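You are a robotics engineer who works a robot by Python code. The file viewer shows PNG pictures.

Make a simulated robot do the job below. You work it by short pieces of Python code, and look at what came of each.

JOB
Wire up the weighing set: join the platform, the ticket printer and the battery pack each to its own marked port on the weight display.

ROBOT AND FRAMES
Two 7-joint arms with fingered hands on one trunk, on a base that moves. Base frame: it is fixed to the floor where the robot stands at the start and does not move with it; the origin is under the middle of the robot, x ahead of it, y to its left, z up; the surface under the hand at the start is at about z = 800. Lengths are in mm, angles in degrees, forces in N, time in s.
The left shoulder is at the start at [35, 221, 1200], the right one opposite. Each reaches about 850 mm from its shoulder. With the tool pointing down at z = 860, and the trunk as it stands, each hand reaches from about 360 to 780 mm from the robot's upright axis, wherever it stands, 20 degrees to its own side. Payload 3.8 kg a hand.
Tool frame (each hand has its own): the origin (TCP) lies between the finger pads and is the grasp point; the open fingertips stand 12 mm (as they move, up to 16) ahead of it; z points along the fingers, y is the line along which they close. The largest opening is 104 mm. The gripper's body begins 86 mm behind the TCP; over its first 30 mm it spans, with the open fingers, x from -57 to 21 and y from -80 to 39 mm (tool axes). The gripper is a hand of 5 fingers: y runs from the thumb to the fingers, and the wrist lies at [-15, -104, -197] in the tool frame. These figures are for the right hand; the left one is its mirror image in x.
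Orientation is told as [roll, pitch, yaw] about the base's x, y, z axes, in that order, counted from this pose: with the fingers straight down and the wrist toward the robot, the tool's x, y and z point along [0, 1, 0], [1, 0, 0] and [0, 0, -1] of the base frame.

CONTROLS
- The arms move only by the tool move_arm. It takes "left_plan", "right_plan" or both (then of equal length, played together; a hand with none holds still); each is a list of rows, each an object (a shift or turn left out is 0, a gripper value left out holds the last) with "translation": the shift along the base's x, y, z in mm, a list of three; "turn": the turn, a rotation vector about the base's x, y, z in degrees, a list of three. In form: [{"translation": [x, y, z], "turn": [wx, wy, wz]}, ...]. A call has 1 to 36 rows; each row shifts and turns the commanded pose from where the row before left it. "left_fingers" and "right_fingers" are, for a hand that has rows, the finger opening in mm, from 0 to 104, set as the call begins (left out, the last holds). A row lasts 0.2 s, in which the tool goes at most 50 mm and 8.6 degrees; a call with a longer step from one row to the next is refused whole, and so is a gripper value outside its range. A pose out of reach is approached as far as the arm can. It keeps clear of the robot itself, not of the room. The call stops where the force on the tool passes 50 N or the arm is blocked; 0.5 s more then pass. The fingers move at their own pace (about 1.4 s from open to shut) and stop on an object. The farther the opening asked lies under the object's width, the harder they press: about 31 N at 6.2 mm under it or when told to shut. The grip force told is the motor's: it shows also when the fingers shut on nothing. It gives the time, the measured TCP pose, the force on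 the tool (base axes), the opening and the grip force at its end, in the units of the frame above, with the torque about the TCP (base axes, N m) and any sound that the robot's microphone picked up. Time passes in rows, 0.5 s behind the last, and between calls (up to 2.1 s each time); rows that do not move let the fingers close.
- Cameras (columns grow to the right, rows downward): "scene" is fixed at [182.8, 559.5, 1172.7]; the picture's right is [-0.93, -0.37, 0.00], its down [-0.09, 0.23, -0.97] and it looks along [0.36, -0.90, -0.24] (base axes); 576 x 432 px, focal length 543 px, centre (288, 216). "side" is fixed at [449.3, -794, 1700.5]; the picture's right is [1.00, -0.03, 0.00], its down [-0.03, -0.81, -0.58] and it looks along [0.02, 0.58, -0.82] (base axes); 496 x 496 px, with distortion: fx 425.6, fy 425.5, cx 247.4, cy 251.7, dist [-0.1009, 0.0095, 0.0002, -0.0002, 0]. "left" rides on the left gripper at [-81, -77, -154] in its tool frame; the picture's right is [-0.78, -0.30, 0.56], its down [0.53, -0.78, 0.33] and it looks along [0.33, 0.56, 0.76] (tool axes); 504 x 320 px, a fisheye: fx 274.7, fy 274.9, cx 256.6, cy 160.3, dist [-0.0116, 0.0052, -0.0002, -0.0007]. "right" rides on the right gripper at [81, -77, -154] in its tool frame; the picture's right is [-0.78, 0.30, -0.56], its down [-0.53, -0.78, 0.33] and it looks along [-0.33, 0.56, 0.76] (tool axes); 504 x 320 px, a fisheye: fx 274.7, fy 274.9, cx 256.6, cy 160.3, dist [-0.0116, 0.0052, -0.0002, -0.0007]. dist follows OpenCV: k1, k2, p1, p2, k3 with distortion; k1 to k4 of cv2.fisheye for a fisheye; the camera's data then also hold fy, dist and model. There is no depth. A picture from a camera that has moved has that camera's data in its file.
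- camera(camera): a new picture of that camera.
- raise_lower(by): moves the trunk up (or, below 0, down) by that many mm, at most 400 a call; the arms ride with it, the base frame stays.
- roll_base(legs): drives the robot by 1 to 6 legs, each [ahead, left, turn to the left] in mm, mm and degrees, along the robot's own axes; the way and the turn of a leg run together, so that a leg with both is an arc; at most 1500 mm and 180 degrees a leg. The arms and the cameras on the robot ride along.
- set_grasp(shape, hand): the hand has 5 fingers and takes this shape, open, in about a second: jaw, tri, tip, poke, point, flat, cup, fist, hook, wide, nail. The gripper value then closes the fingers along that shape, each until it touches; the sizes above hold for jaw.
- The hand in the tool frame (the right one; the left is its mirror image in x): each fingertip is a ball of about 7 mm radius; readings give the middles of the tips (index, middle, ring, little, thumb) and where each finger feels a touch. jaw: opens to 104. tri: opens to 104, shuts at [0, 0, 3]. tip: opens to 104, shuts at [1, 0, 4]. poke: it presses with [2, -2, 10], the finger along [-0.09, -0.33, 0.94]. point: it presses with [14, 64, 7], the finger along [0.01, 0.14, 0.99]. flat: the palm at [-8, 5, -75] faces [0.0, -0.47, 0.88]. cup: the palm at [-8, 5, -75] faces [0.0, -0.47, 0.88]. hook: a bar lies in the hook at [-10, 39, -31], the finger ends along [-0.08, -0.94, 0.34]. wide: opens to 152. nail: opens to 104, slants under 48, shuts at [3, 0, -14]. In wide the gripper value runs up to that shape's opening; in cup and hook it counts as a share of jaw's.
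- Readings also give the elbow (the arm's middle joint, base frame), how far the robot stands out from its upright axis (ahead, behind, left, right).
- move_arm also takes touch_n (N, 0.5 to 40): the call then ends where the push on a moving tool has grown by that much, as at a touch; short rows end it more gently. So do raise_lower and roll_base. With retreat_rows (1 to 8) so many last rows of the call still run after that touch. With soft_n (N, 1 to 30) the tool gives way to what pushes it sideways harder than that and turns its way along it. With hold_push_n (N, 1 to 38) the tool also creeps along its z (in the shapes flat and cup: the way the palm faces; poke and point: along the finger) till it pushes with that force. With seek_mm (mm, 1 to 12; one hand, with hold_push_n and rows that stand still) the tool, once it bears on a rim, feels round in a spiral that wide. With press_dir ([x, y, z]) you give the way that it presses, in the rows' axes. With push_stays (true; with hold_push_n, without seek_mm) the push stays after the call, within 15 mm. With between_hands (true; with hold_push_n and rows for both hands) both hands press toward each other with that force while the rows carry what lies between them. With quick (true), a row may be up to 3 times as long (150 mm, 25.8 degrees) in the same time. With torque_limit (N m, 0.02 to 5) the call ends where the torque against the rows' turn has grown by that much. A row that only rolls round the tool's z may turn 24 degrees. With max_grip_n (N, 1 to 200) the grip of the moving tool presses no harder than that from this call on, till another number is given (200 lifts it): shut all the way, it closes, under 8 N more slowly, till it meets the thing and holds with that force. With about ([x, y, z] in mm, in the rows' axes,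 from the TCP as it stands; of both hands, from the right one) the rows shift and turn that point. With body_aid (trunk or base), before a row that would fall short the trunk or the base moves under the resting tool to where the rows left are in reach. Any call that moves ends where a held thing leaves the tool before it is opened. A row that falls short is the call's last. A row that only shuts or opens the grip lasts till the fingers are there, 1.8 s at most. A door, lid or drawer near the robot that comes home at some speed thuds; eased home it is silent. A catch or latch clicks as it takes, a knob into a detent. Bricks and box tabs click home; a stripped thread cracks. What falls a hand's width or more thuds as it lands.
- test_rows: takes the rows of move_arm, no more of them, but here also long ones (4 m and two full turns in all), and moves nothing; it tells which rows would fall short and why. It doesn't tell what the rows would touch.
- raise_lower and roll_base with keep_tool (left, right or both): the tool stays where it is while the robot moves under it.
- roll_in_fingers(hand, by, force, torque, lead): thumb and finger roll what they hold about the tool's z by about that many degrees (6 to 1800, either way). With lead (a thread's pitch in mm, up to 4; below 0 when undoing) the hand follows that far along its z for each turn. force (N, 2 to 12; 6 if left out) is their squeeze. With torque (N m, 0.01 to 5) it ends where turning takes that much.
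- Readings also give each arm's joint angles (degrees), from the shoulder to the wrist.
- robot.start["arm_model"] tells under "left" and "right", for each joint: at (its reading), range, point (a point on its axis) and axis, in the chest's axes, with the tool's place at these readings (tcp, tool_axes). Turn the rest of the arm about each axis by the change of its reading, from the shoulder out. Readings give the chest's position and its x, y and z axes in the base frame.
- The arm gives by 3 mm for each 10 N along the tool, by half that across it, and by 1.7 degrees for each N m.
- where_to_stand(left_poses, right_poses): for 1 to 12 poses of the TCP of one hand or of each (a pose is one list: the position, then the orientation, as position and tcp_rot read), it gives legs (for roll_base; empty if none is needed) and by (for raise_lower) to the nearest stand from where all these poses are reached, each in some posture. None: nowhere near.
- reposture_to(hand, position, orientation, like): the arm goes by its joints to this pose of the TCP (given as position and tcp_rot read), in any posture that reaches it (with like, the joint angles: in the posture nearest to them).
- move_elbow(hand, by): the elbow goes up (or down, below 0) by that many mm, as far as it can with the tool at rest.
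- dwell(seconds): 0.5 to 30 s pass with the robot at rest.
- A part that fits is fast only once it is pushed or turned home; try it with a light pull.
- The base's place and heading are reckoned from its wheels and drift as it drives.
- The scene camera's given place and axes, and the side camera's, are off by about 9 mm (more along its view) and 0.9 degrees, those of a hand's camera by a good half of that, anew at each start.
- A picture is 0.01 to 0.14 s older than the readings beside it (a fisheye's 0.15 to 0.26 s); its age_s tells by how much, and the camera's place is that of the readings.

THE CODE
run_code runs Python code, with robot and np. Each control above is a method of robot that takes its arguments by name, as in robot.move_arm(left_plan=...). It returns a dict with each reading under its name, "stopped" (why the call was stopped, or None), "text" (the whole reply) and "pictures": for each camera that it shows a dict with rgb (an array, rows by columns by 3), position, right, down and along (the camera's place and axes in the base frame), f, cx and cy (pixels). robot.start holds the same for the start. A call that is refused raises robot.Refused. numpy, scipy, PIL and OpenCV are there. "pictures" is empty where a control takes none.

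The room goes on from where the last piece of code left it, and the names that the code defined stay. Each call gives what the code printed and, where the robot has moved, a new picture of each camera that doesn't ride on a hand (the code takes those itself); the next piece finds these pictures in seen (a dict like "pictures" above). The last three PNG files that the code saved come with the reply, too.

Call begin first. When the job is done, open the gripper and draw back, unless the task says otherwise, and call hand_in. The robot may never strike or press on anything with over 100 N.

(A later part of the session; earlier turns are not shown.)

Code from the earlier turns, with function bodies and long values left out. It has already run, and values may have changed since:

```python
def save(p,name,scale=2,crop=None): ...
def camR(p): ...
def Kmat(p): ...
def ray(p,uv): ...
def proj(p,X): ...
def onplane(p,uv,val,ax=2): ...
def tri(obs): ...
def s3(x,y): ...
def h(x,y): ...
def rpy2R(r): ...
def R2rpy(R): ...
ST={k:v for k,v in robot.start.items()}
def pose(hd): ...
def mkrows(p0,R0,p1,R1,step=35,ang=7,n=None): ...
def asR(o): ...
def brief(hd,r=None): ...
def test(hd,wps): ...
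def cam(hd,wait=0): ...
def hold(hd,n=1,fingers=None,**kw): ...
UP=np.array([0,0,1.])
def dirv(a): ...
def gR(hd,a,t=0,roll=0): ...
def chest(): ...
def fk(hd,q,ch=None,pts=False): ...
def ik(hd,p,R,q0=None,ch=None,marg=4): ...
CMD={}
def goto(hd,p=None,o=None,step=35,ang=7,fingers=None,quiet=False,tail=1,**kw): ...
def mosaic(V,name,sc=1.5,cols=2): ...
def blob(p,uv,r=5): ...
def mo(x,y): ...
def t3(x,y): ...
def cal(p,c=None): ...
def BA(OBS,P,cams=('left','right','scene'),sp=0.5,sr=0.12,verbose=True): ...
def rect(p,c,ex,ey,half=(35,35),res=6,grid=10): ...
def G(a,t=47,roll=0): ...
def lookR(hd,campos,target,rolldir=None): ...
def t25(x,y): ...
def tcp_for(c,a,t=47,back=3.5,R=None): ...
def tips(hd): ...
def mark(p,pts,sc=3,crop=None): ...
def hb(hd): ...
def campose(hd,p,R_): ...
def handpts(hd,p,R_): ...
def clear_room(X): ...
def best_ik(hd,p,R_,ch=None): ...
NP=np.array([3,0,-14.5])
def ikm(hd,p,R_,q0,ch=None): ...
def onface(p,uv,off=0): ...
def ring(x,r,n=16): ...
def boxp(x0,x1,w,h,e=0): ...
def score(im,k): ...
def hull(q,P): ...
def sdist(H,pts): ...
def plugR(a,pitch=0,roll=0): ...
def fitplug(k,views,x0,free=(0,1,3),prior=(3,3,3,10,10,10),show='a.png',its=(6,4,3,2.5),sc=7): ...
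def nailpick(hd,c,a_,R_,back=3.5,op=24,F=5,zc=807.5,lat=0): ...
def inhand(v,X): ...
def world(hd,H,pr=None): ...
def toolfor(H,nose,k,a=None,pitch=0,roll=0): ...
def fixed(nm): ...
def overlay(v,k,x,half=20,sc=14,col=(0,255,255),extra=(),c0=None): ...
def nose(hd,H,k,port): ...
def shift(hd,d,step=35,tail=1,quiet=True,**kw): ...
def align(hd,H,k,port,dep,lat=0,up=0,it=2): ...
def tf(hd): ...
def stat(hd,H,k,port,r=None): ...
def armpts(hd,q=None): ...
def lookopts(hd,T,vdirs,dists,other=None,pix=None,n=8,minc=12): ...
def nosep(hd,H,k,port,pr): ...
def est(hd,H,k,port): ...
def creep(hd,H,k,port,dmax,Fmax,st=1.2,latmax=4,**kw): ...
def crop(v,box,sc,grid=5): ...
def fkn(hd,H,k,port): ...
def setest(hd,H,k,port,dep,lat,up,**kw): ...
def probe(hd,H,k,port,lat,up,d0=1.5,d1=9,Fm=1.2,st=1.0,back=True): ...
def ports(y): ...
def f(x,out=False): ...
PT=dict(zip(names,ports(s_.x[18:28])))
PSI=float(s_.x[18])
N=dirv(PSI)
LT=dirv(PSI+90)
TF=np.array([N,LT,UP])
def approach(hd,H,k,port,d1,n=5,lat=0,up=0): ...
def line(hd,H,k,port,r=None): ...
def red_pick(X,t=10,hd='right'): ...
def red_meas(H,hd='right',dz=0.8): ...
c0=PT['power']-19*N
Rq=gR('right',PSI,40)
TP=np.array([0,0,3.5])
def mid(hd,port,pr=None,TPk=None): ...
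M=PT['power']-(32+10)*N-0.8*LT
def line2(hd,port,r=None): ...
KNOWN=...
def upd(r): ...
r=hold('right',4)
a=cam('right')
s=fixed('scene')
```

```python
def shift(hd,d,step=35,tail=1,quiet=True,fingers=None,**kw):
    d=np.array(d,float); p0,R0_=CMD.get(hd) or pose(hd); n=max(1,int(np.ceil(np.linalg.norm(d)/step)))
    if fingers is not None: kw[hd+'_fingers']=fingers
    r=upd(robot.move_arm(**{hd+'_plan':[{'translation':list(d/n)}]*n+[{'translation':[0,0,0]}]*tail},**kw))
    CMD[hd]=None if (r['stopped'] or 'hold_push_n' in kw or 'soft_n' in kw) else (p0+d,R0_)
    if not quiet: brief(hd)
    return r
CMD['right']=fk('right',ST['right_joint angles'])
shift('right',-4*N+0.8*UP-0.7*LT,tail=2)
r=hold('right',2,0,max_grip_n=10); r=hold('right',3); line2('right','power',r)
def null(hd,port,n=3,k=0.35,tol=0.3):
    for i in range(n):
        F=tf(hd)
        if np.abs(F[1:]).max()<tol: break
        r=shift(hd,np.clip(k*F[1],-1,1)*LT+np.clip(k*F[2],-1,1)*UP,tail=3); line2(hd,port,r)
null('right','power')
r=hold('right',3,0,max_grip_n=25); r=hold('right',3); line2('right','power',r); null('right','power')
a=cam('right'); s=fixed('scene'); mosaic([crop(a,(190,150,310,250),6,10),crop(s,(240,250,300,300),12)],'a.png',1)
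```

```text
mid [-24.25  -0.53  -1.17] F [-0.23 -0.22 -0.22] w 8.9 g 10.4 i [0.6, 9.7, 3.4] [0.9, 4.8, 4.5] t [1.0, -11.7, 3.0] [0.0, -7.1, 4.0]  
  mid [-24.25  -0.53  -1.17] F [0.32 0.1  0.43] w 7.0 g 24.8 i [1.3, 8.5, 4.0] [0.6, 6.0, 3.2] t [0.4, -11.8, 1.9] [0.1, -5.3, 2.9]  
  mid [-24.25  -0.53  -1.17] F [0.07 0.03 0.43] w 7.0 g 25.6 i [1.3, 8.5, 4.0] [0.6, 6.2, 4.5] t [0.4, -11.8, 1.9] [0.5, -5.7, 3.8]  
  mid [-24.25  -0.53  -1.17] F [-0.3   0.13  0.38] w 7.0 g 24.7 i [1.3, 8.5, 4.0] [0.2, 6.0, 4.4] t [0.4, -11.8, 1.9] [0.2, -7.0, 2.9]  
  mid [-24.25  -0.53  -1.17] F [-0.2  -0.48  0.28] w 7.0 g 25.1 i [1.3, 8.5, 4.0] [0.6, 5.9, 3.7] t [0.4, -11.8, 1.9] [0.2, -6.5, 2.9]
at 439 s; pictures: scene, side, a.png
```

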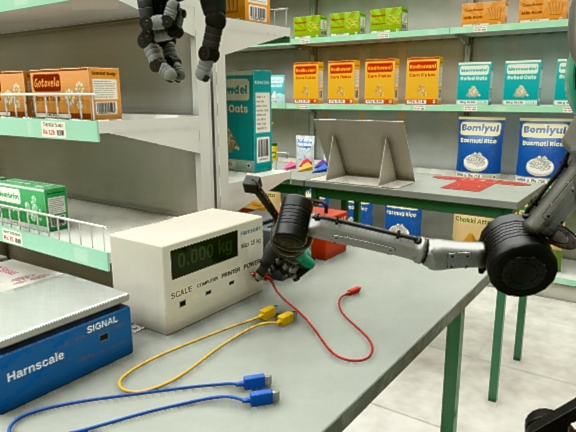

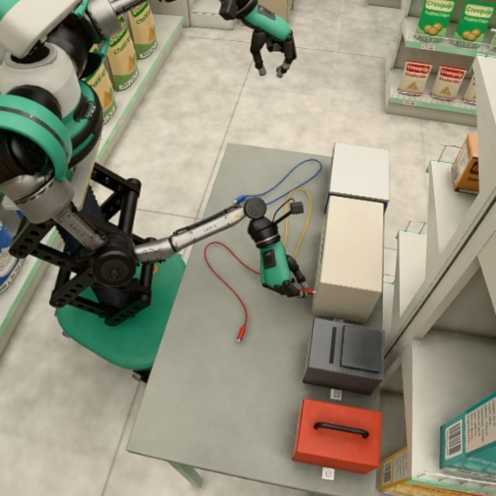

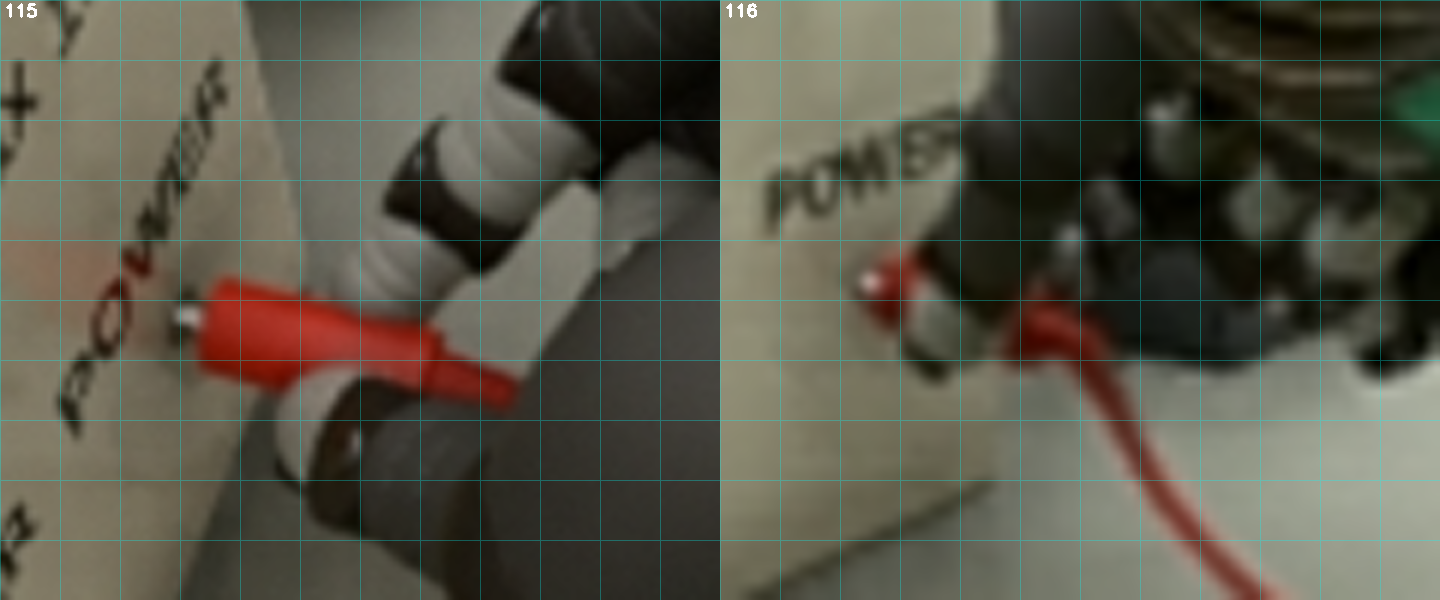

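```python
ims=[]
for i in range(14):
    F=tf('right')
    r=shift('right',1.3*N+np.clip(0.3*F[1],-.8,.8)*LT+np.clip(0.3*F[2],-.8,.8)*UP,tail=3); line2('right','power',r)
    if i%3==2: ims.append(crop(cam('right'),(200,180,290,230),8,10))
    if r['stopped'] or tf('right')[0]<-21 or ST['right_grasp_force']<10 or mid('right','power')[0]>-14: break
ims.append(crop(cam('right',0.5),(200,180,290,230),8,10))
mosaic(ims,'a.png',1)
```

```text
mid [-23.36  -0.66  -0.16] F [-3.27  0.34  0.52] w 7.0 g 25.3 i [1.3, 8.5, 4.0] [0.3, 7.0, 4.1] t [-0.2, -11.1, 1.5] [0.5, -6.7, 2.7]  
  mid [-24.02  -1.56   0.65] F [-4.94 -0.1   0.3 ] w 7.0 g 24.9 i [1.3, 8.5, 4.0] [0.7, 5.7, 3.9] t [-0.2, -11.1, 1.5] [-1.7, -6.6, 3.1]  
  mid [-24.22  -1.05   0.83] F [-6.91 -1.39  0.17] w 7.0 g 24.2 i [1.2, 9.2, 3.5] [1.5, 6.2, 4.0] t [-1.1, -10.6, 2.0] [-1.0, -5.2, 3.3]  
  mid [-23.52  -3.03   2.45] F [-8.7  -0.86 -0.08] w 7.0 g 25.2 i [1.4, 8.4, 4.7] [-0.7, 5.8, 4.0] t [-1.1, -10.6, 2.0] [-1.0, -6.2, 2.1]  
  mid [-22.94  -3.34   2.96] F [-11.49  -0.52   0.53] w 7.0 g 25.0 i [1.4, 8.4, 4.7] [-0.4, 5.8, 4.0] t [-1.1, -10.6, 2.0] [-1.2, -6.2, 3.2]  
  mid [-22.6   -1.16   0.39] F [-13.65  -0.84   0.65] w 7.0 g 25.0 i [1.4, 8.4, 4.7] [-0.2, 5.7, 3.9] t [-1.1, -10.6, 2.0] [-1.1, -5.7, 3.5]  
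  mid [-21.49  -1.77   1.45] F [-16.1    0.16   0.62] w 6.8 g 24.6 i [1.4, 8.4, 4.7] [1.3, 6.1, 4.5] t [-1.1, -10.6, 2.0] [-0.9, -6.2, 2.7]  
  mid [-20.02  -1.97   2.39] F [-17.67  -0.12   1.49] w 6.1 g 25.3 i [0.9, 10.1, 3.8] [-0.4, 6.1, 3.9] t [-3.2, -10.3, 1.8] [-2.9, -4.7, 2.9]  
  mid [-19.19  -1.25   3.03] F [-14.52  -1.41   2.72] w 6.2 g 24.9 i [0.7, 8.7, 4.2] [0.1, 6.2, 5.3] t [-4.3, -9.8, 0.9] [-3.9, -4.6, 1.6]  
  mid [-18.49  -2.22   3.72] F [-17.24  -0.24   1.68] w 6.2 g 25.4 i [0.7, 8.7, 4.2] [0.0, 6.2, 4.9] t [-5.2, -10.0, 0.8] [-5.2, -4.8, 2.4]  
  mid [-17.06  -2.31   4.67] F [-17.81  -0.21   2.66] w 6.2 g 24.7 i [0.7, 8.7, 4.2] [0.2, 4.9, 5.3] t [-6.1, -8.9, 0.1] [-5.5, -4.6, 2.5]  
  mid [-14.66  -1.56   7.37] F [-15.65  -0.52   4.58] w 5.1 g 24.8 i [1.6, 5.6, 2.8] [-1.9, 5.3, 6.5] t [-9.9, -8.9, 1.9] [-8.8, -5.2, 3.3]  
  mid [-14.08  -1.91   7.41] F [-15.9   -0.24   3.83] w 5.9 g 25.2 i [1.6, 5.6, 2.8] [-2.4, 5.3, 8.1] t [-7.5, -7.3, 0.8] [-8.0, -4.5, 2.6]  
  mid [-9.28 -1.22 10.96] F [-7.9   2.59  9.24] w 0.2 g 4.8 i [2.6, -2.4, 0.4] [1.8, -2.0, 7.0] t [-4.3, -9.0, 2.5] None
at 453 s; pictures: scene, side, a.png
```

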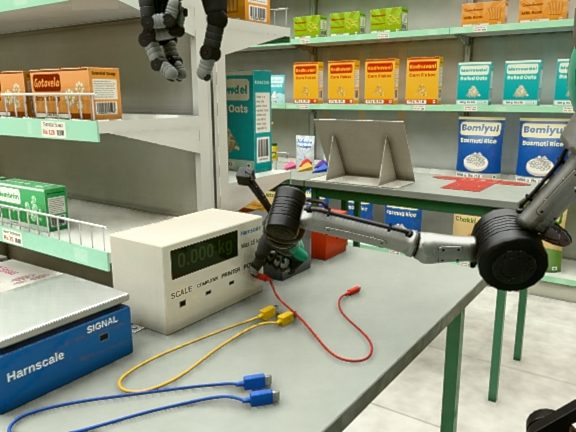

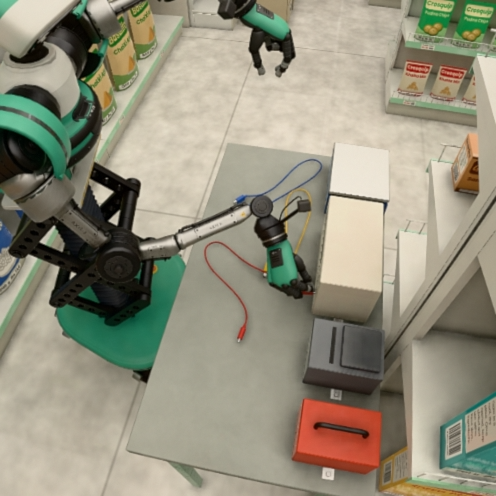

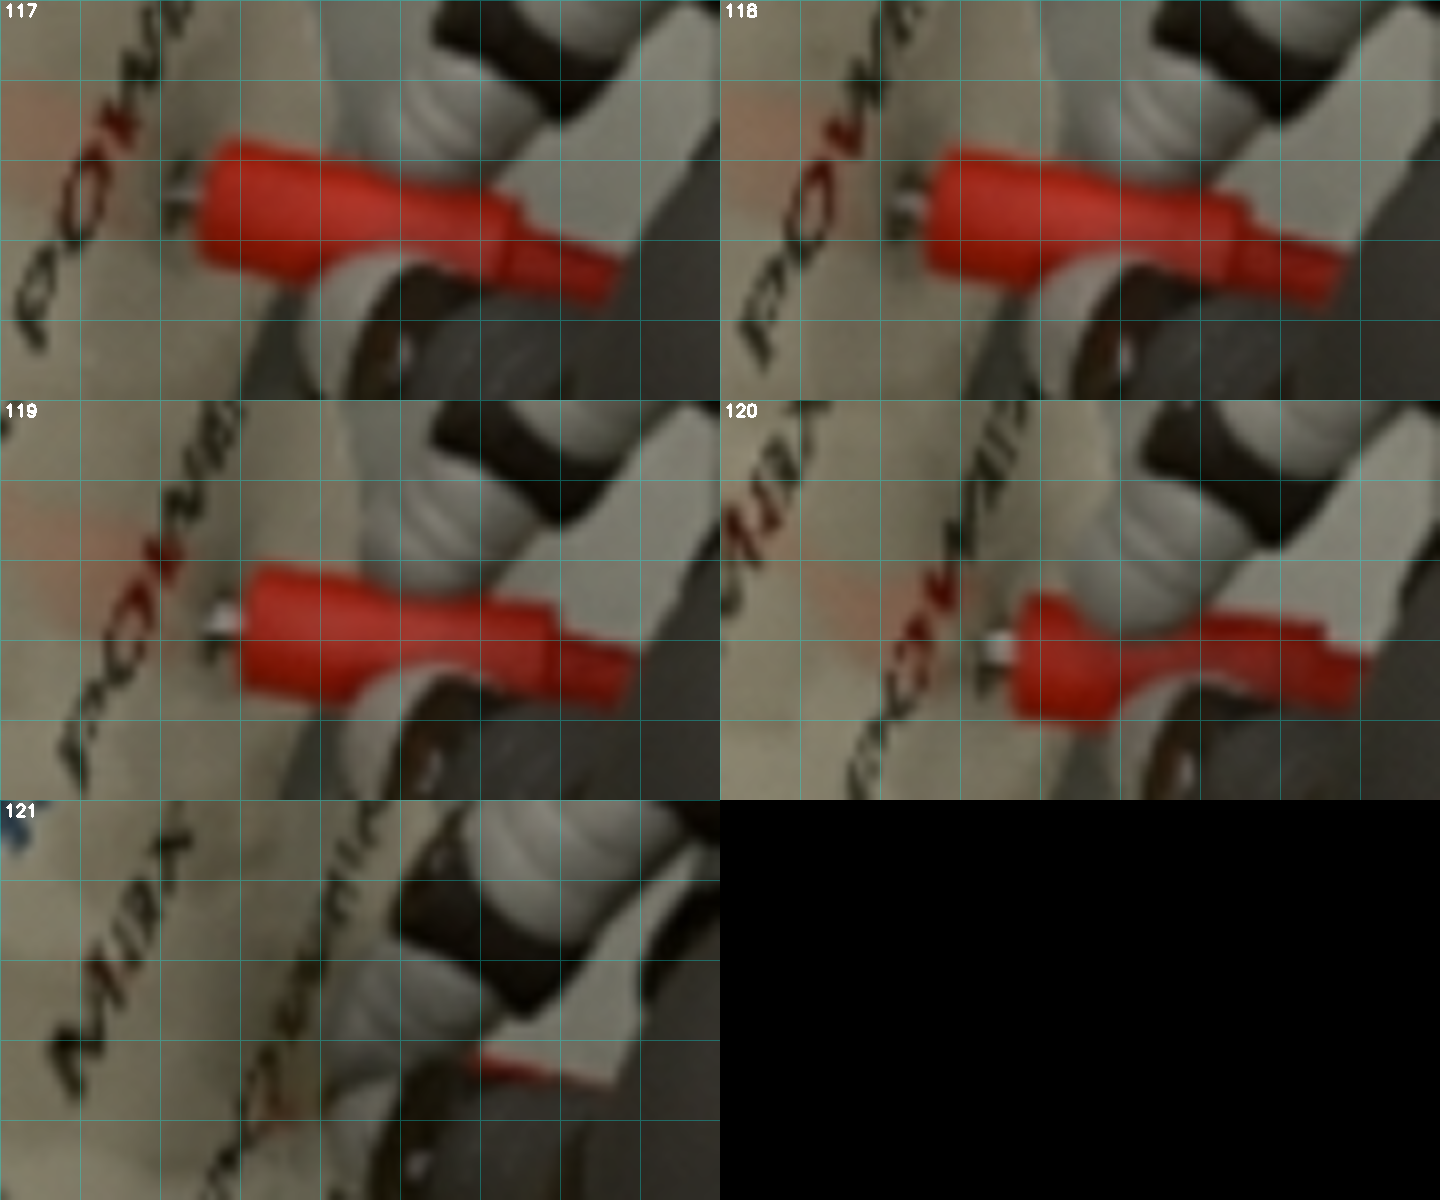

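```python
r=shift('right',-12*N+8*UP,step=6,tail=2); line2('right','power',r)
shift('right',-20*N+15*UP,step=10,fingers=24)
a=cam('right',0.5); s=fixed('scene')
goto('right',[535,-345,880],gR('right',50,20)); b=cam('right',0.5)
Xs=fitplug('r',[a,b,s],[*c0,PSI,0,0],free=(0,1,2,3,4),show='a.png'); print(TF@(Xs[:3]+24*plugR(*Xs[3:])[:,0]-PT['power']))
save(s,'b.png',8,(150,230,300,320))
```

```text
mid [-16.44  -0.99  12.87] F [-0.33 -0.21  0.12] w 0.0 g 10.6 i [1.5, 0.4, 2.9] None t [-4.4, -6.4, 3.2] None stopped in row 5 (right hand): the held thing left the tool; the commanded pose is now the measured one 
right t 458.5 stop None p [533.9, -344.8, 879.6] rot [20.0, -0.2, -39.9] F [0.8, 0.0, -0.3] T [0.01, 0.02, -0.03] w 23.7 g 0.1 q [11.8, 44.3, -6.8, 109.1, 23.5, -70.6, 66.2] el [86.8, -424.9, 992.2]
fit [ 600.64 -309.96  844.93  -11.95    0.95    0.  ] bias -0.16 n [50, 60, 52]
[5.99 0.55 0.79]
at 459 s; pictures: scene, side, a.png, b.png
```

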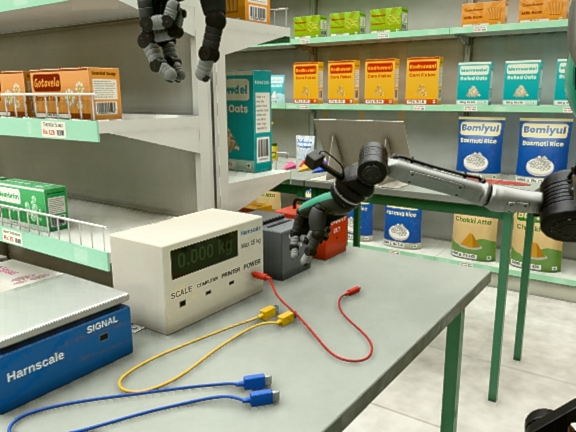

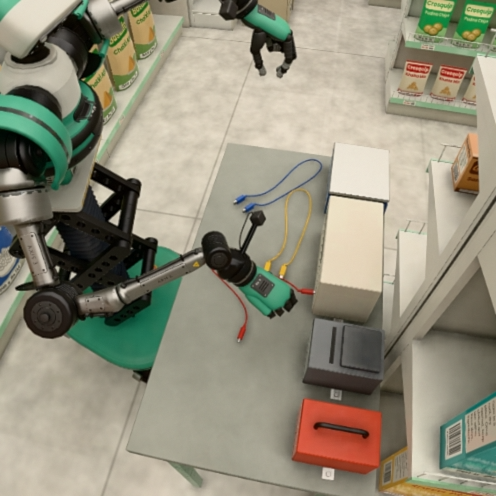

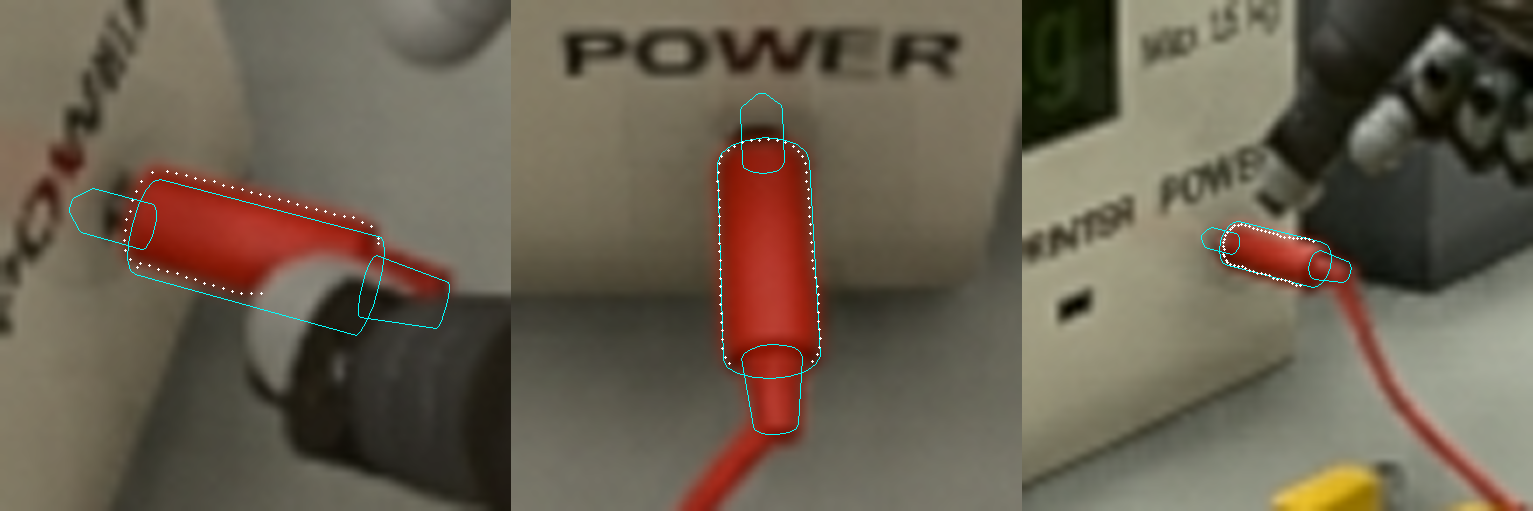

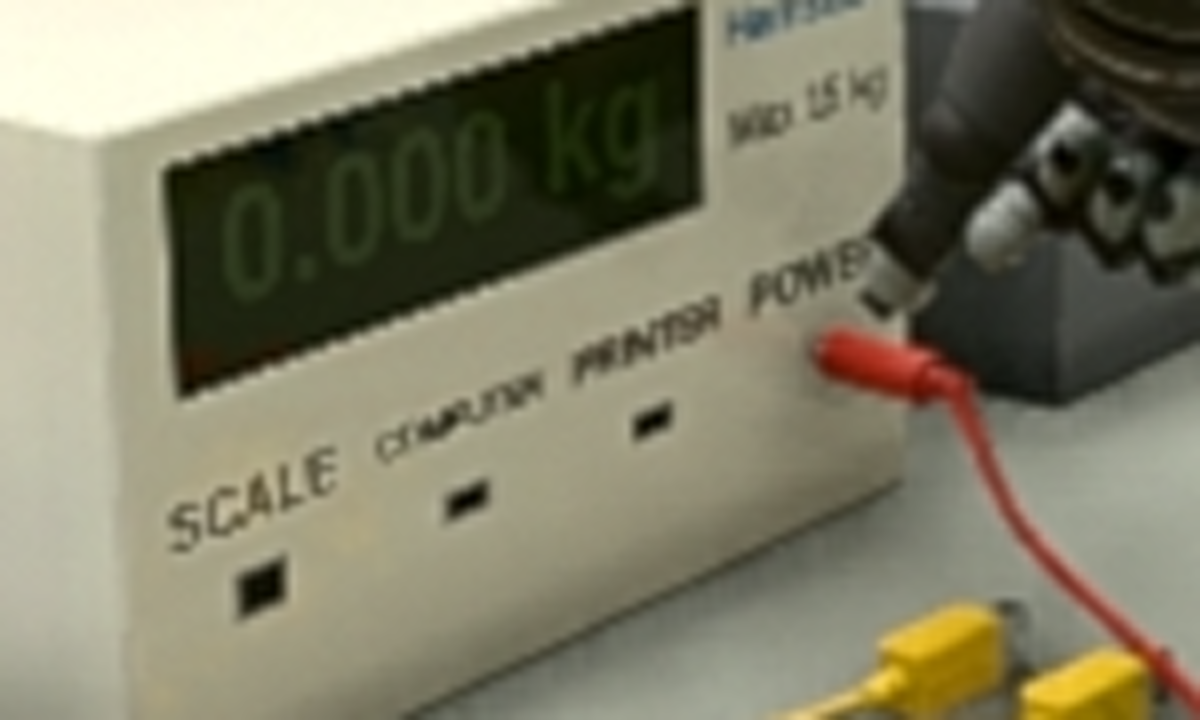

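```python
goto('right',[500,-360,900],[0,0,0]); upd(robot.set_grasp(shape='poke',hand='right')); CMD['right']=None
print(ST['right_fingertips'],ST['right_grip_width'])
Rk=G(PSI+17,58); print('finger dir',TF@Rk@np.array([-.09,-.33,.94]))
TK=np.array(ST['right_fingertips'][0])
M=PT['power']-(3+28+9+6.75+15)*N
test('right',[([510,-340,885],G(-40,35)),(M+20*UP-Rk@TK,Rk),(M-Rk@TK,Rk),(M+25*N-Rk@TK,Rk)])
print(handpts('right',M-Rk@TK,Rk)[:,2].min())
goto('right',[510,-340,885],G(-40,35)); goto('right',M+20*UP-Rk@TK,Rk); goto('right',M-Rk@TK,Rk,step=8,touch_n=3)
print(ST['right_fingertips'][0],mid('right','power',TPk=TK),mid('right','power',pose('right'),TK))
a=cam('right',0.5); s=fixed('scene')
be=PT['power']-40*N; tipc=tips('right')[0]
mosaic([overlay(a,None,Xs,50,6,extra=[be,tipc,PT['power']]),overlay(s,None,Xs,50,6,extra=[be,tipc])],'a.png',1.2)
```

```text
right t 460.7 stop None p [499.3, -361.3, 899.6] rot [-0.4, 0.0, 0.0] F [1.0, -0.8, 0.3] T [-0.02, -0.02, -0.02] w 23.7 g 0.0 q [12.5, 61.0, -9.3, 110.4, 47.5, -65.0, 24.5] el [82.6, -473.2, 1061.1]
[[1.7, 3.1, 3.4], [-9.4, -3.1, -42.0], [-25.1, -7.1, -49.0], [-38.0, -7.5, -56.9], [12.2, 0.6, -36.2]] 0.0
finger dir [ 0.9  -0.07 -0.42]
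every row is in reach
right fingertips at the last pose, as now bent (base frame): [[583.0, -305.0, 844.0], [551.0, -313.0, 878.0], [553.0, -317.0, 895.0], [554.0, -318.0, 911.0], [544.0, -311.0, 857.0]]
838.0255006420263
right t 464.7 stop None p [511.0, -337.9, 884.7] rot [-34.9, -0.1, 49.6] F [-0.6, 0.3, 0.5] T [0.03, 0.02, -0.01] w 0.0 g 0.1 q [9.6, 70.9, -20.2, 115.1, 44.6, -39.1, -20.2] el [71.4, -491.6, 1097.3]
right t 466.8 stop None p [558.3, -301.9, 866.6] rot [-57.9, -0.1, 94.7] F [-0.4, 0.1, 0.7] T [-0.01, 0.02, 0.0] w 0.0 g 0.0 q [14.1, 59.5, -21.6, 92.4, 117.4, -35.9, -137.4] el [87.7, -465.9, 1046.6]
right t 468.0 stop None p [557.7, -302.9, 847.5] rot [-57.9, -0.2, 94.6] F [0.8, -0.1, 0.1] T [0.0, 0.0, -0.02] w 0.0 g 0.1 q [14.3, 57.4, -22.8, 89.5, 118.5, -35.9, -141.1] el [88.6, -463.2, 1040.6]
[2.4, 1.1, 2.9] [-60.03   2.23   0.12] [-60.48   1.38  -0.27]
at 469 s; pictures: scene, side, a.png
```

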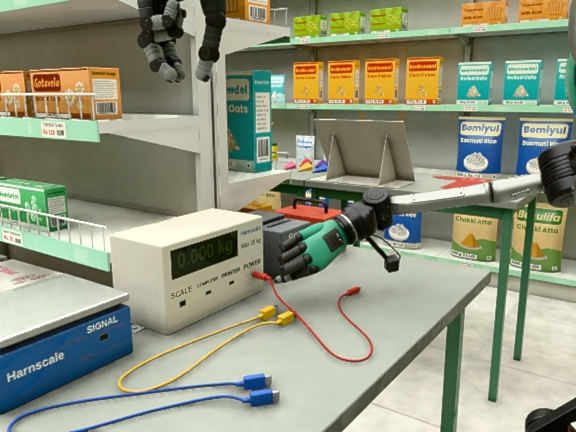

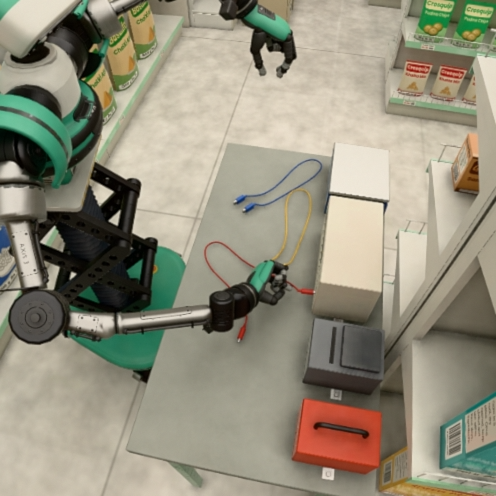

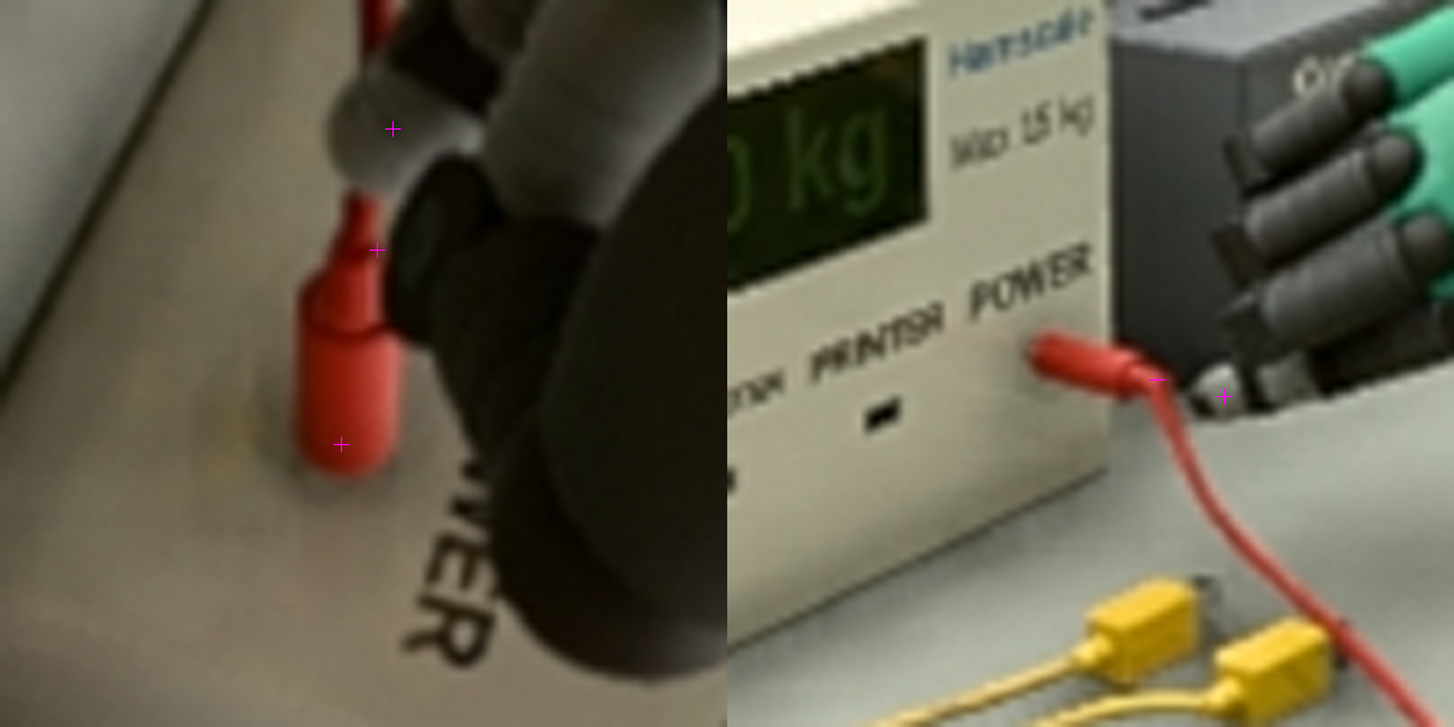

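```python
def line3(hd,port,r=None):
    t=ST.get(hd+'_touch') or [None]*5; f_=ST[hd+'_fingertips']
    print('  tip',mid(hd,port,TPk=TK),'F',tf(hd),'i',f_[0],t[0],(r and r['stopped']) or '')
TK=np.array([2,2,3.2])
shift('right',8*N-1.5*LT-1.2*UP,step=4,tail=2); line3('right','power')
for i in range(12):
    r=shift('right',1.5*N,tail=2); line3('right','power',r); F=tf('right')
    if r['stopped'] or F[0]<-9 or np.abs(F[1:]).max()>3: break
a=cam('right'); s=fixed('scene'); mosaic([crop(a,(200,170,300,270),6,10),crop(s,(240,250,300,300),12)],'a.png',1)
```

```text
tip [-53.17  -0.51  -2.65] F [ 0.2  -0.28  0.13] i [2.4, 1.1, 2.9] None 
  tip [-51.35   0.84  -1.81] F [-0.09  0.08 -0.43] i [2.4, 1.1, 2.9] None 
  tip [-50.     0.3   -1.67] F [-2.17 -0.17 -0.26] i [2.4, 1.1, 2.9] None 
  tip [-49.42   0.12  -3.01] F [-2.57  0.77  0.26] i [2.1, -0.5, 3.8] None 
  tip [-48.82   0.96  -0.2 ] F [-3.92  0.47 -0.12] i [2.6, -1.2, 2.8] None 
  tip [-48.05   1.13   1.01] F [-5.13  1.29 -0.17] i [3.4, 0.4, 3.2] None 
  tip [-47.45   1.29   1.75] F [-7.38  0.64 -0.23] i [1.9, 2.2, 3.4] [-1.4, -0.3, 8.0] 
  tip [-47.27   0.43   0.43] F [-8.76  0.87  0.02] i [1.7, 3.9, 3.9] [-0.9, 1.9, 8.5] 
   >> heard: snap
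  tip [-46.71   0.99  -1.25] F [-8.39  0.74 -0.78] i [1.8, -1.0, 3.1] [-0.5, -0.5, 8.2] 
  tip [-45.3    0.36  -1.01] F [-9.51  1.01 -0.55] i [1.8, -1.0, 3.1] [-1.4, -1.8, 6.8]
at 477 s; pictures: scene, side, a.png
```

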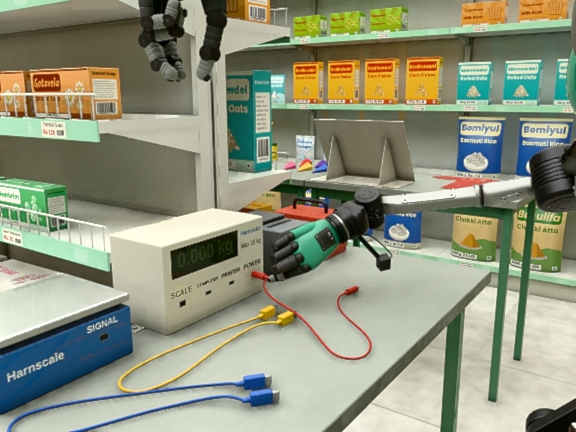

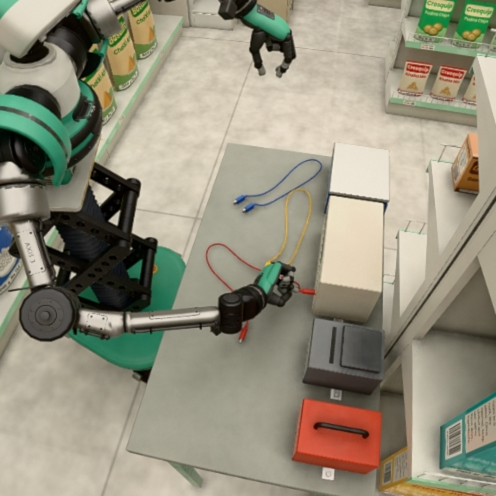

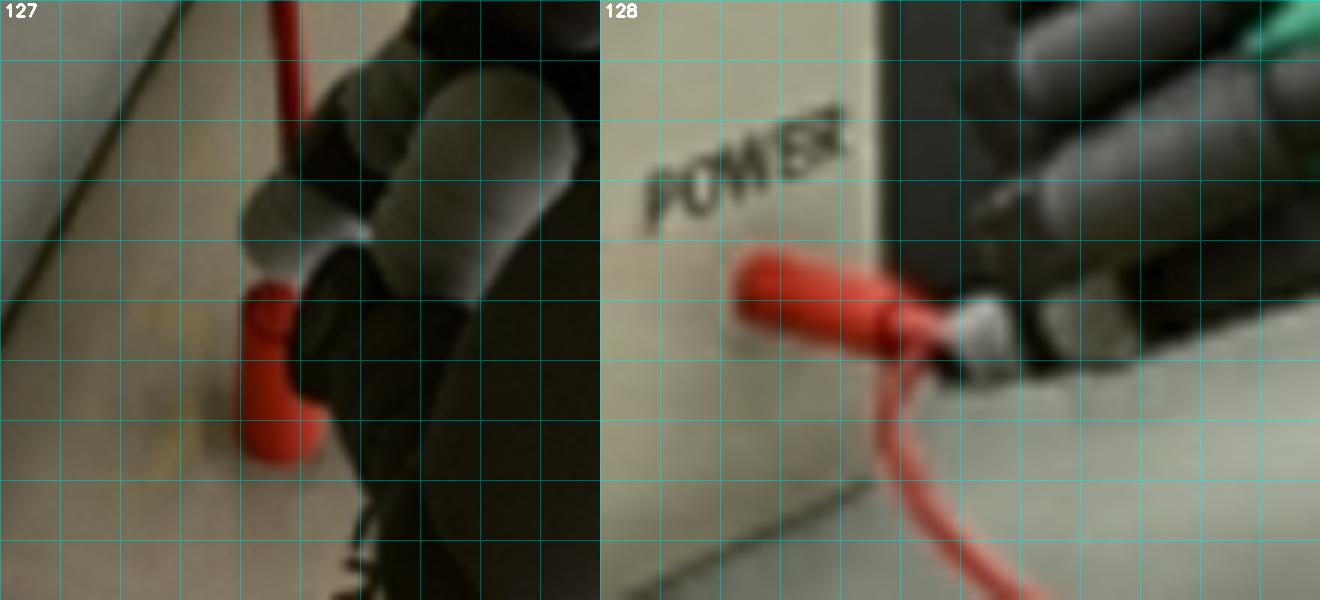

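```python
for i in range(3):
    r=shift('right',1.5*N,tail=2); line3('right','power',r); F=tf('right')
    if r['stopped'] or F[0]<-13 or np.abs(F[1:]).max()>3: break
shift('right',-25*N,step=6,tail=0); shift('right',-20*N+30*UP,step=15)
goto('right',[510,-340,890],G(-40,35)); goto('right',[520,-345,890],[0,0,0]); goto('right',[545,-325,885],gR('right',0,25)); b=cam('right',0.5); s=fixed('scene')
Xs=fitplug('r',[b,s],[*(PT['power']-15*N),PSI,0,0],free=(0,1,2,3,4),show='a.png'); print(TF@(Xs[:3]+24*plugR(*Xs[3:])[:,0]-PT['power'])); save(b,'b.png',2.5)
```

```text
tip [-44.65   1.59  -1.04] F [-10.66   0.71   0.6 ] i [1.8, -1.0, 3.1] [-0.8, -2.5, 6.9] 
  tip [-43.99   1.6   -1.38] F [-12.83   0.66   0.34] i [1.5, 1.2, 2.8] [-1.0, -1.0, 6.3] 
  tip [-43.18   2.52  -1.6 ] F [-15.82   0.59   0.51] i [2.5, -0.2, 3.2] [0.9, -2.5, 5.8] 
right t 484.6 stop None p [511.8, -337.6, 889.5] rot [-34.9, -0.1, 49.9] F [1.1, 0.5, -0.2] T [-0.02, 0.01, 0.03] w 0.0 g 0.0 q [17.9, 75.8, -30.6, 115.1, 44.7, -35.9, -15.2] el [77.6, -501.3, 1120.4]
right t 487.0 stop None p [521.0, -343.1, 889.7] rot [0.3, 0.0, 0.0] F [-1.0, -0.2, -0.3] T [0.02, -0.01, 0.0] w 0.0 g 0.0 q [23.0, 61.3, -22.0, 106.1, 47.1, -62.3, 28.0] el [104.7, -473.9, 1062.2]
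right t 490.1 stop None p [545.1, -322.5, 883.2] rot [25.3, 0.4, -90.1] F [-0.6, -0.5, -0.6] T [0.01, 0.01, 0.0] w 0.0 g 0.0 q [26.8, 27.9, -22.3, 102.3, -9.5, -103.0, 112.2] el [158.6, -346.3, 965.5]
fit [ 603.74 -310.32  845.    -12.94    0.17    0.  ] bias -0.17 n [61, 52]
[9.1  0.47 0.53]
at 491 s; pictures: scene, side, a.png, b.png
```

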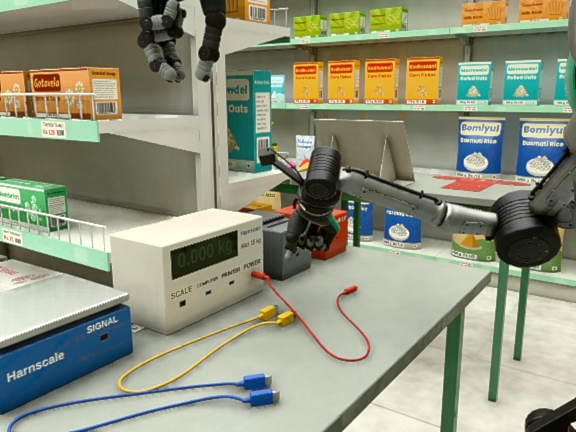

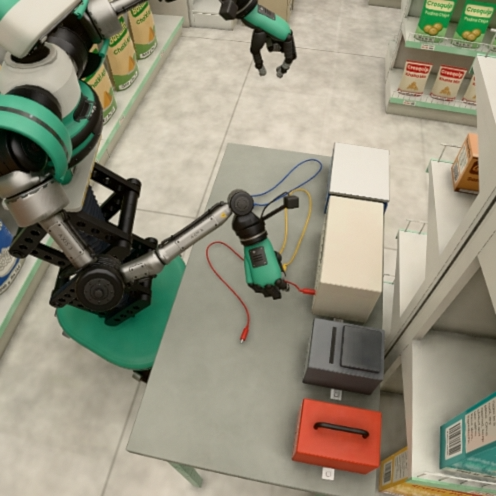

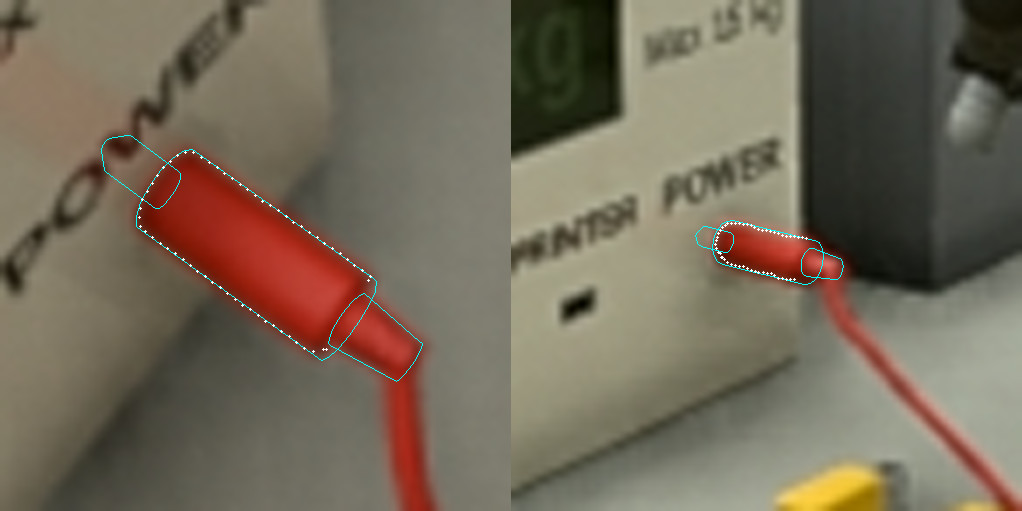

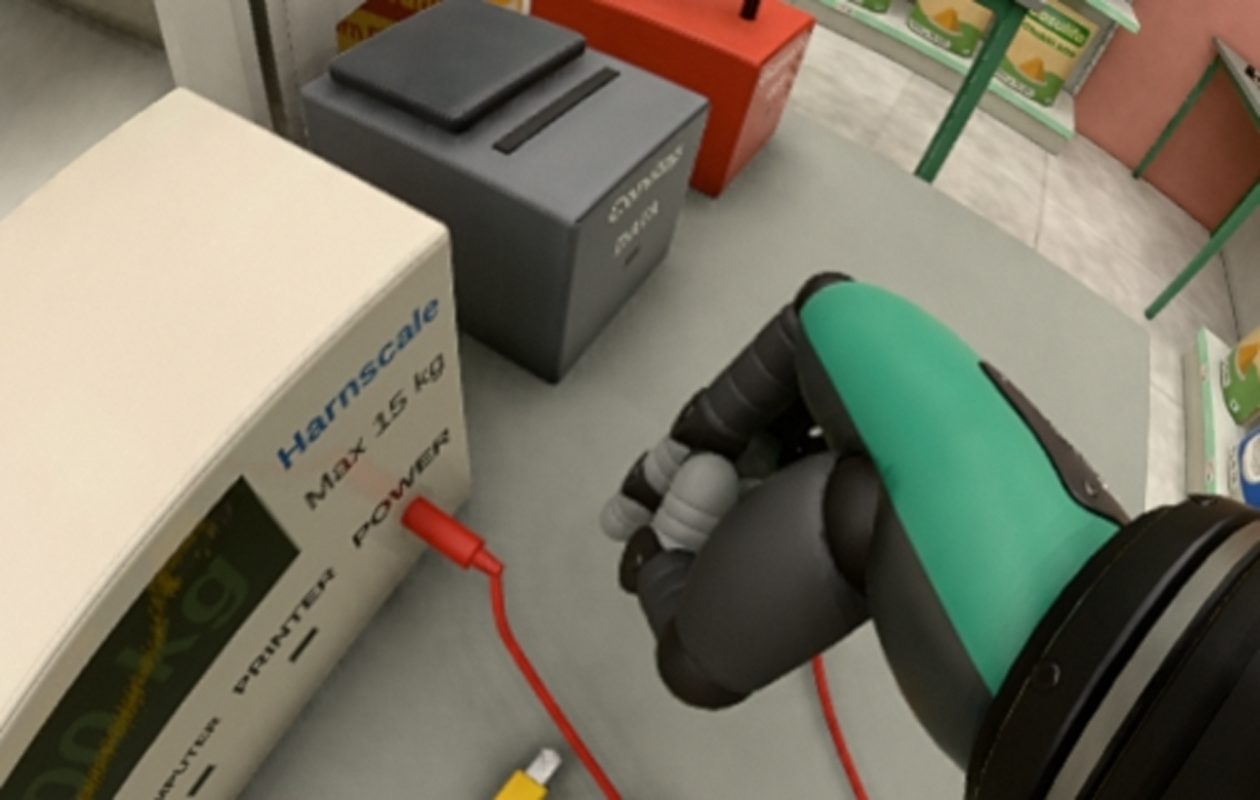

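```python
goto('right',[470,-430,890],[0,0,-20]); upd(robot.set_grasp(shape='nail',hand='right')); hold('right',2,22); CMD['right']=None
a=cam('right',0.5); s=fixed('scene')
def findplug(v,k,uv,a0,zc):
    c=onplane(cal(v),uv,zc); return [*c,a0,0,0]
x0=findplug(s,'r',(351,290),-110,805.6); print(x0)
X=fitplug('r',[a,s],x0,show='b.png',its=(9,6,4,3)); save(a,'a.png',2.5)
```

```text
right t 493.2 stop None p [470.6, -428.1, 891.0] rot [0.1, 0.0, -20.1] F [0.7, -0.2, -0.2] T [0.01, -0.02, -0.01] w 0.0 g 0.0 q [-2.6, 70.3, -0.1, 112.0, 42.6, -62.9, 47.3] el [51.4, -497.2, 1097.4]
[np.float64(449.6084385454983), np.float64(-398.62850518923324), np.float64(805.6), -110, 0, 0]
fit [ 452.14 -398.38  805.6  -110.08    0.      0.  ] bias -0.13 n [61, 48]
at 497 s; pictures: scene, side, b.png, a.png
```

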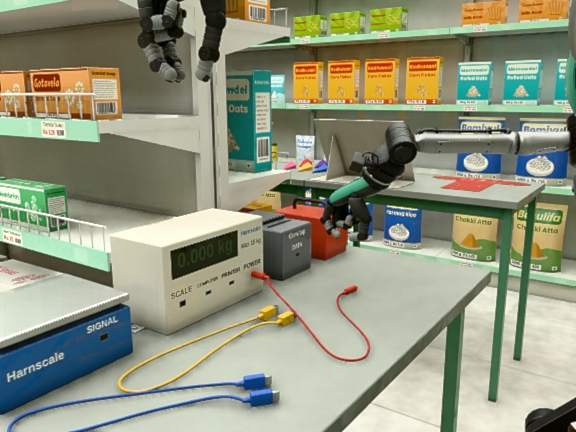

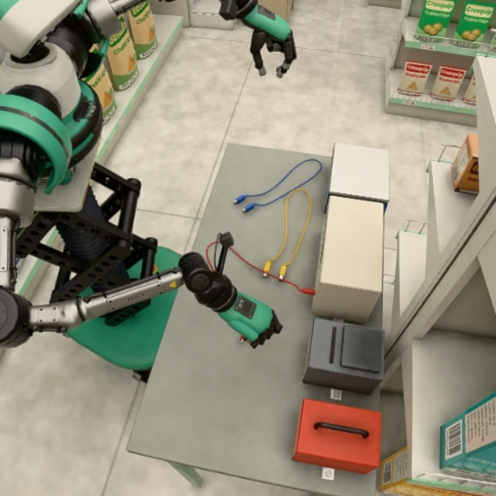

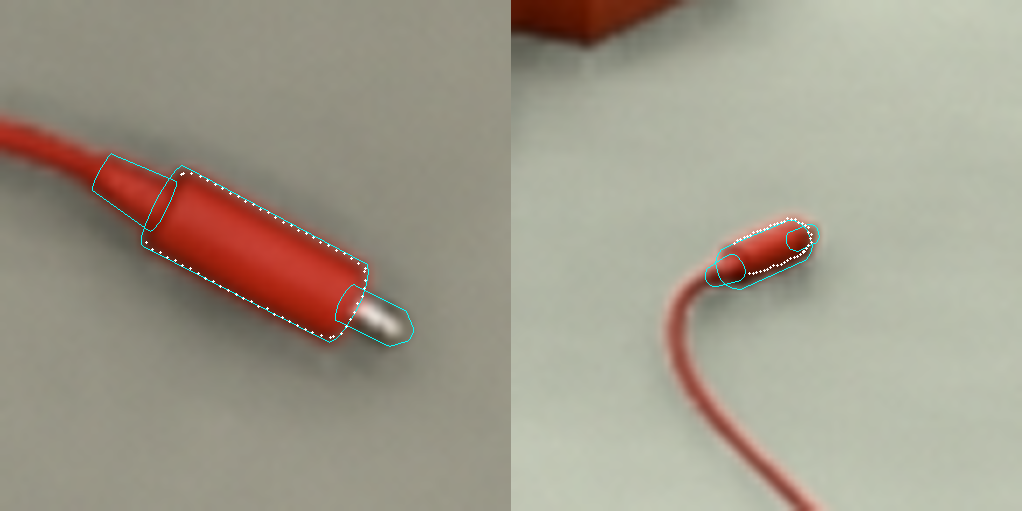

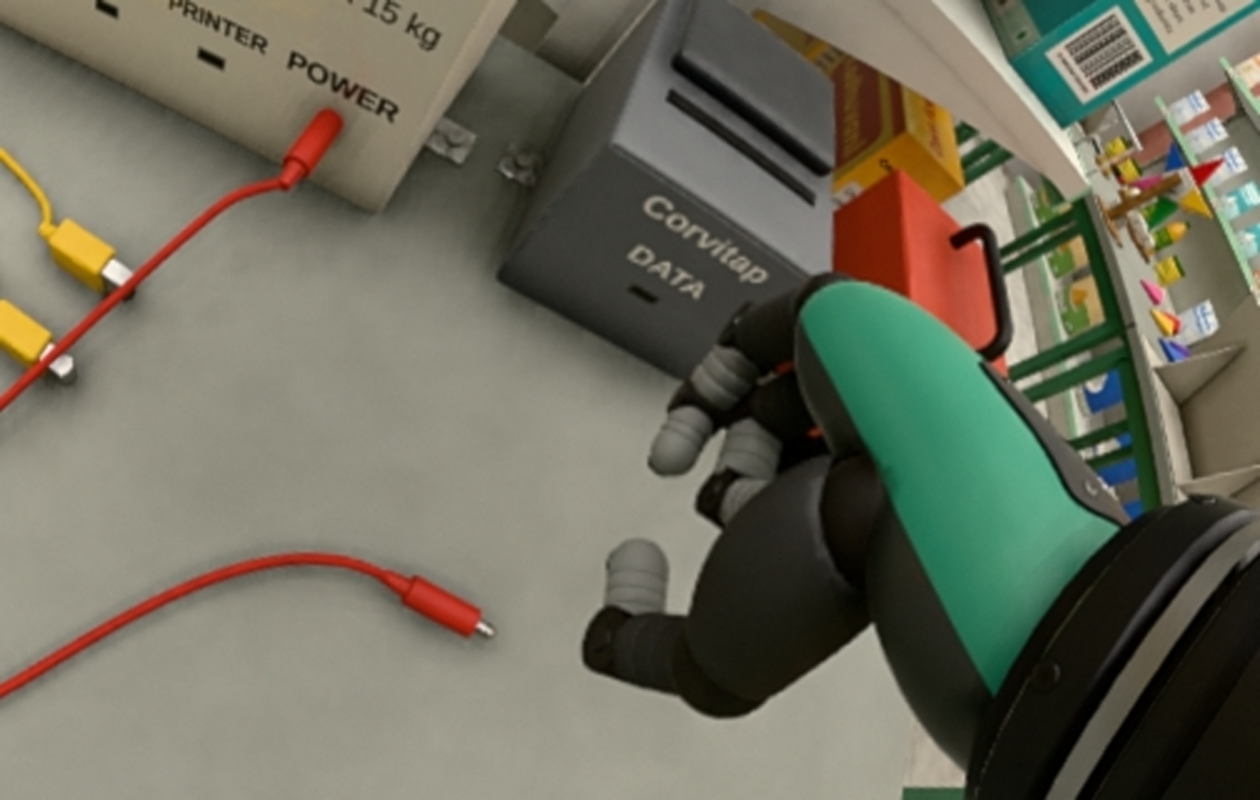

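```python
def wp(c,R_): return (np.array(c,float)-R_@NP,R_)
r=test('right',[wp([452,-398,808],G(-110,12)),wp([440,-450,820],G(-70,12)),wp([440,-490,820],G(-30,12)),wp([465,-490,815],G(15,12))])
nailpick('right',X[:3],X[3],G(X[3],12),back=1,op=22)
r=hold('right',2,0,max_grip_n=5,hold_push_n=5); r=hold('right',2); hb('right'); CMD['right']=None
shift('right',10*UP,step=4,max_grip_n=8); hb('right'); a=cam('right',0.5); save(crop(a,(190,160,310,270),5,10),'a.png',1)
```

```text
every row is in reach
right fingertips at the last pose, as now bent (base frame): [[462.0, -473.0, 814.0], [472.0, -493.0, 848.0], [486.0, -492.0, 859.0], [495.0, -490.0, 868.0], [472.0, -508.0, 815.0]]
right t 499.5 stop None p [452.0, -402.8, 800.7] rot [-11.7, 0.1, -20.0] F [0.7, 0.0, 0.2] T [0.02, 0.03, -0.04] w 22.0 g 0.0 q [4.2, 59.6, -18.3, 110.2, 18.8, -68.6, 51.4] el [61.3, -468.2, 1042.4]
right t 501.2 stop stopped in row 6 (right hand): the force on the tool changed by as much as was asked; the commanded pose now lies on the row's line, as far along as the tool got p [451.3, -404.6, 794.8] rot [-11.7, 0.0, -20.0] F [0.0, -0.2, 1.4] T [0.04, -0.03, 0.0] w 22.1 g 0.1 q [4.1, 59.1, -18.7, 109.4, 18.1, -67.8, 51.5] el [60.4, -466.0, 1043.1]
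   tips [3.3, 18.3, -14.3] [1.8, -18.7, -15.1] touch [[6.1, 13.4, -7.1], None, None, None, None]
[[ 470.59 -405.1   808.13]
 [ 435.38 -393.67  809.22]]
   tips [4.0, 10.0, -14.8] [2.6, -13.3, -14.5] touch [[4.4, 8.2, -9.5], None, None, None, [3.1, -7.5, -13.8]]
   tips [2.1, 9.1, -12.8] [2.6, -13.3, -14.5] touch [[2.9, 5.3, -12.0], None, None, None, [3.6, -7.3, -14.4]]
at 506 s; pictures: scene, side, a.png
```

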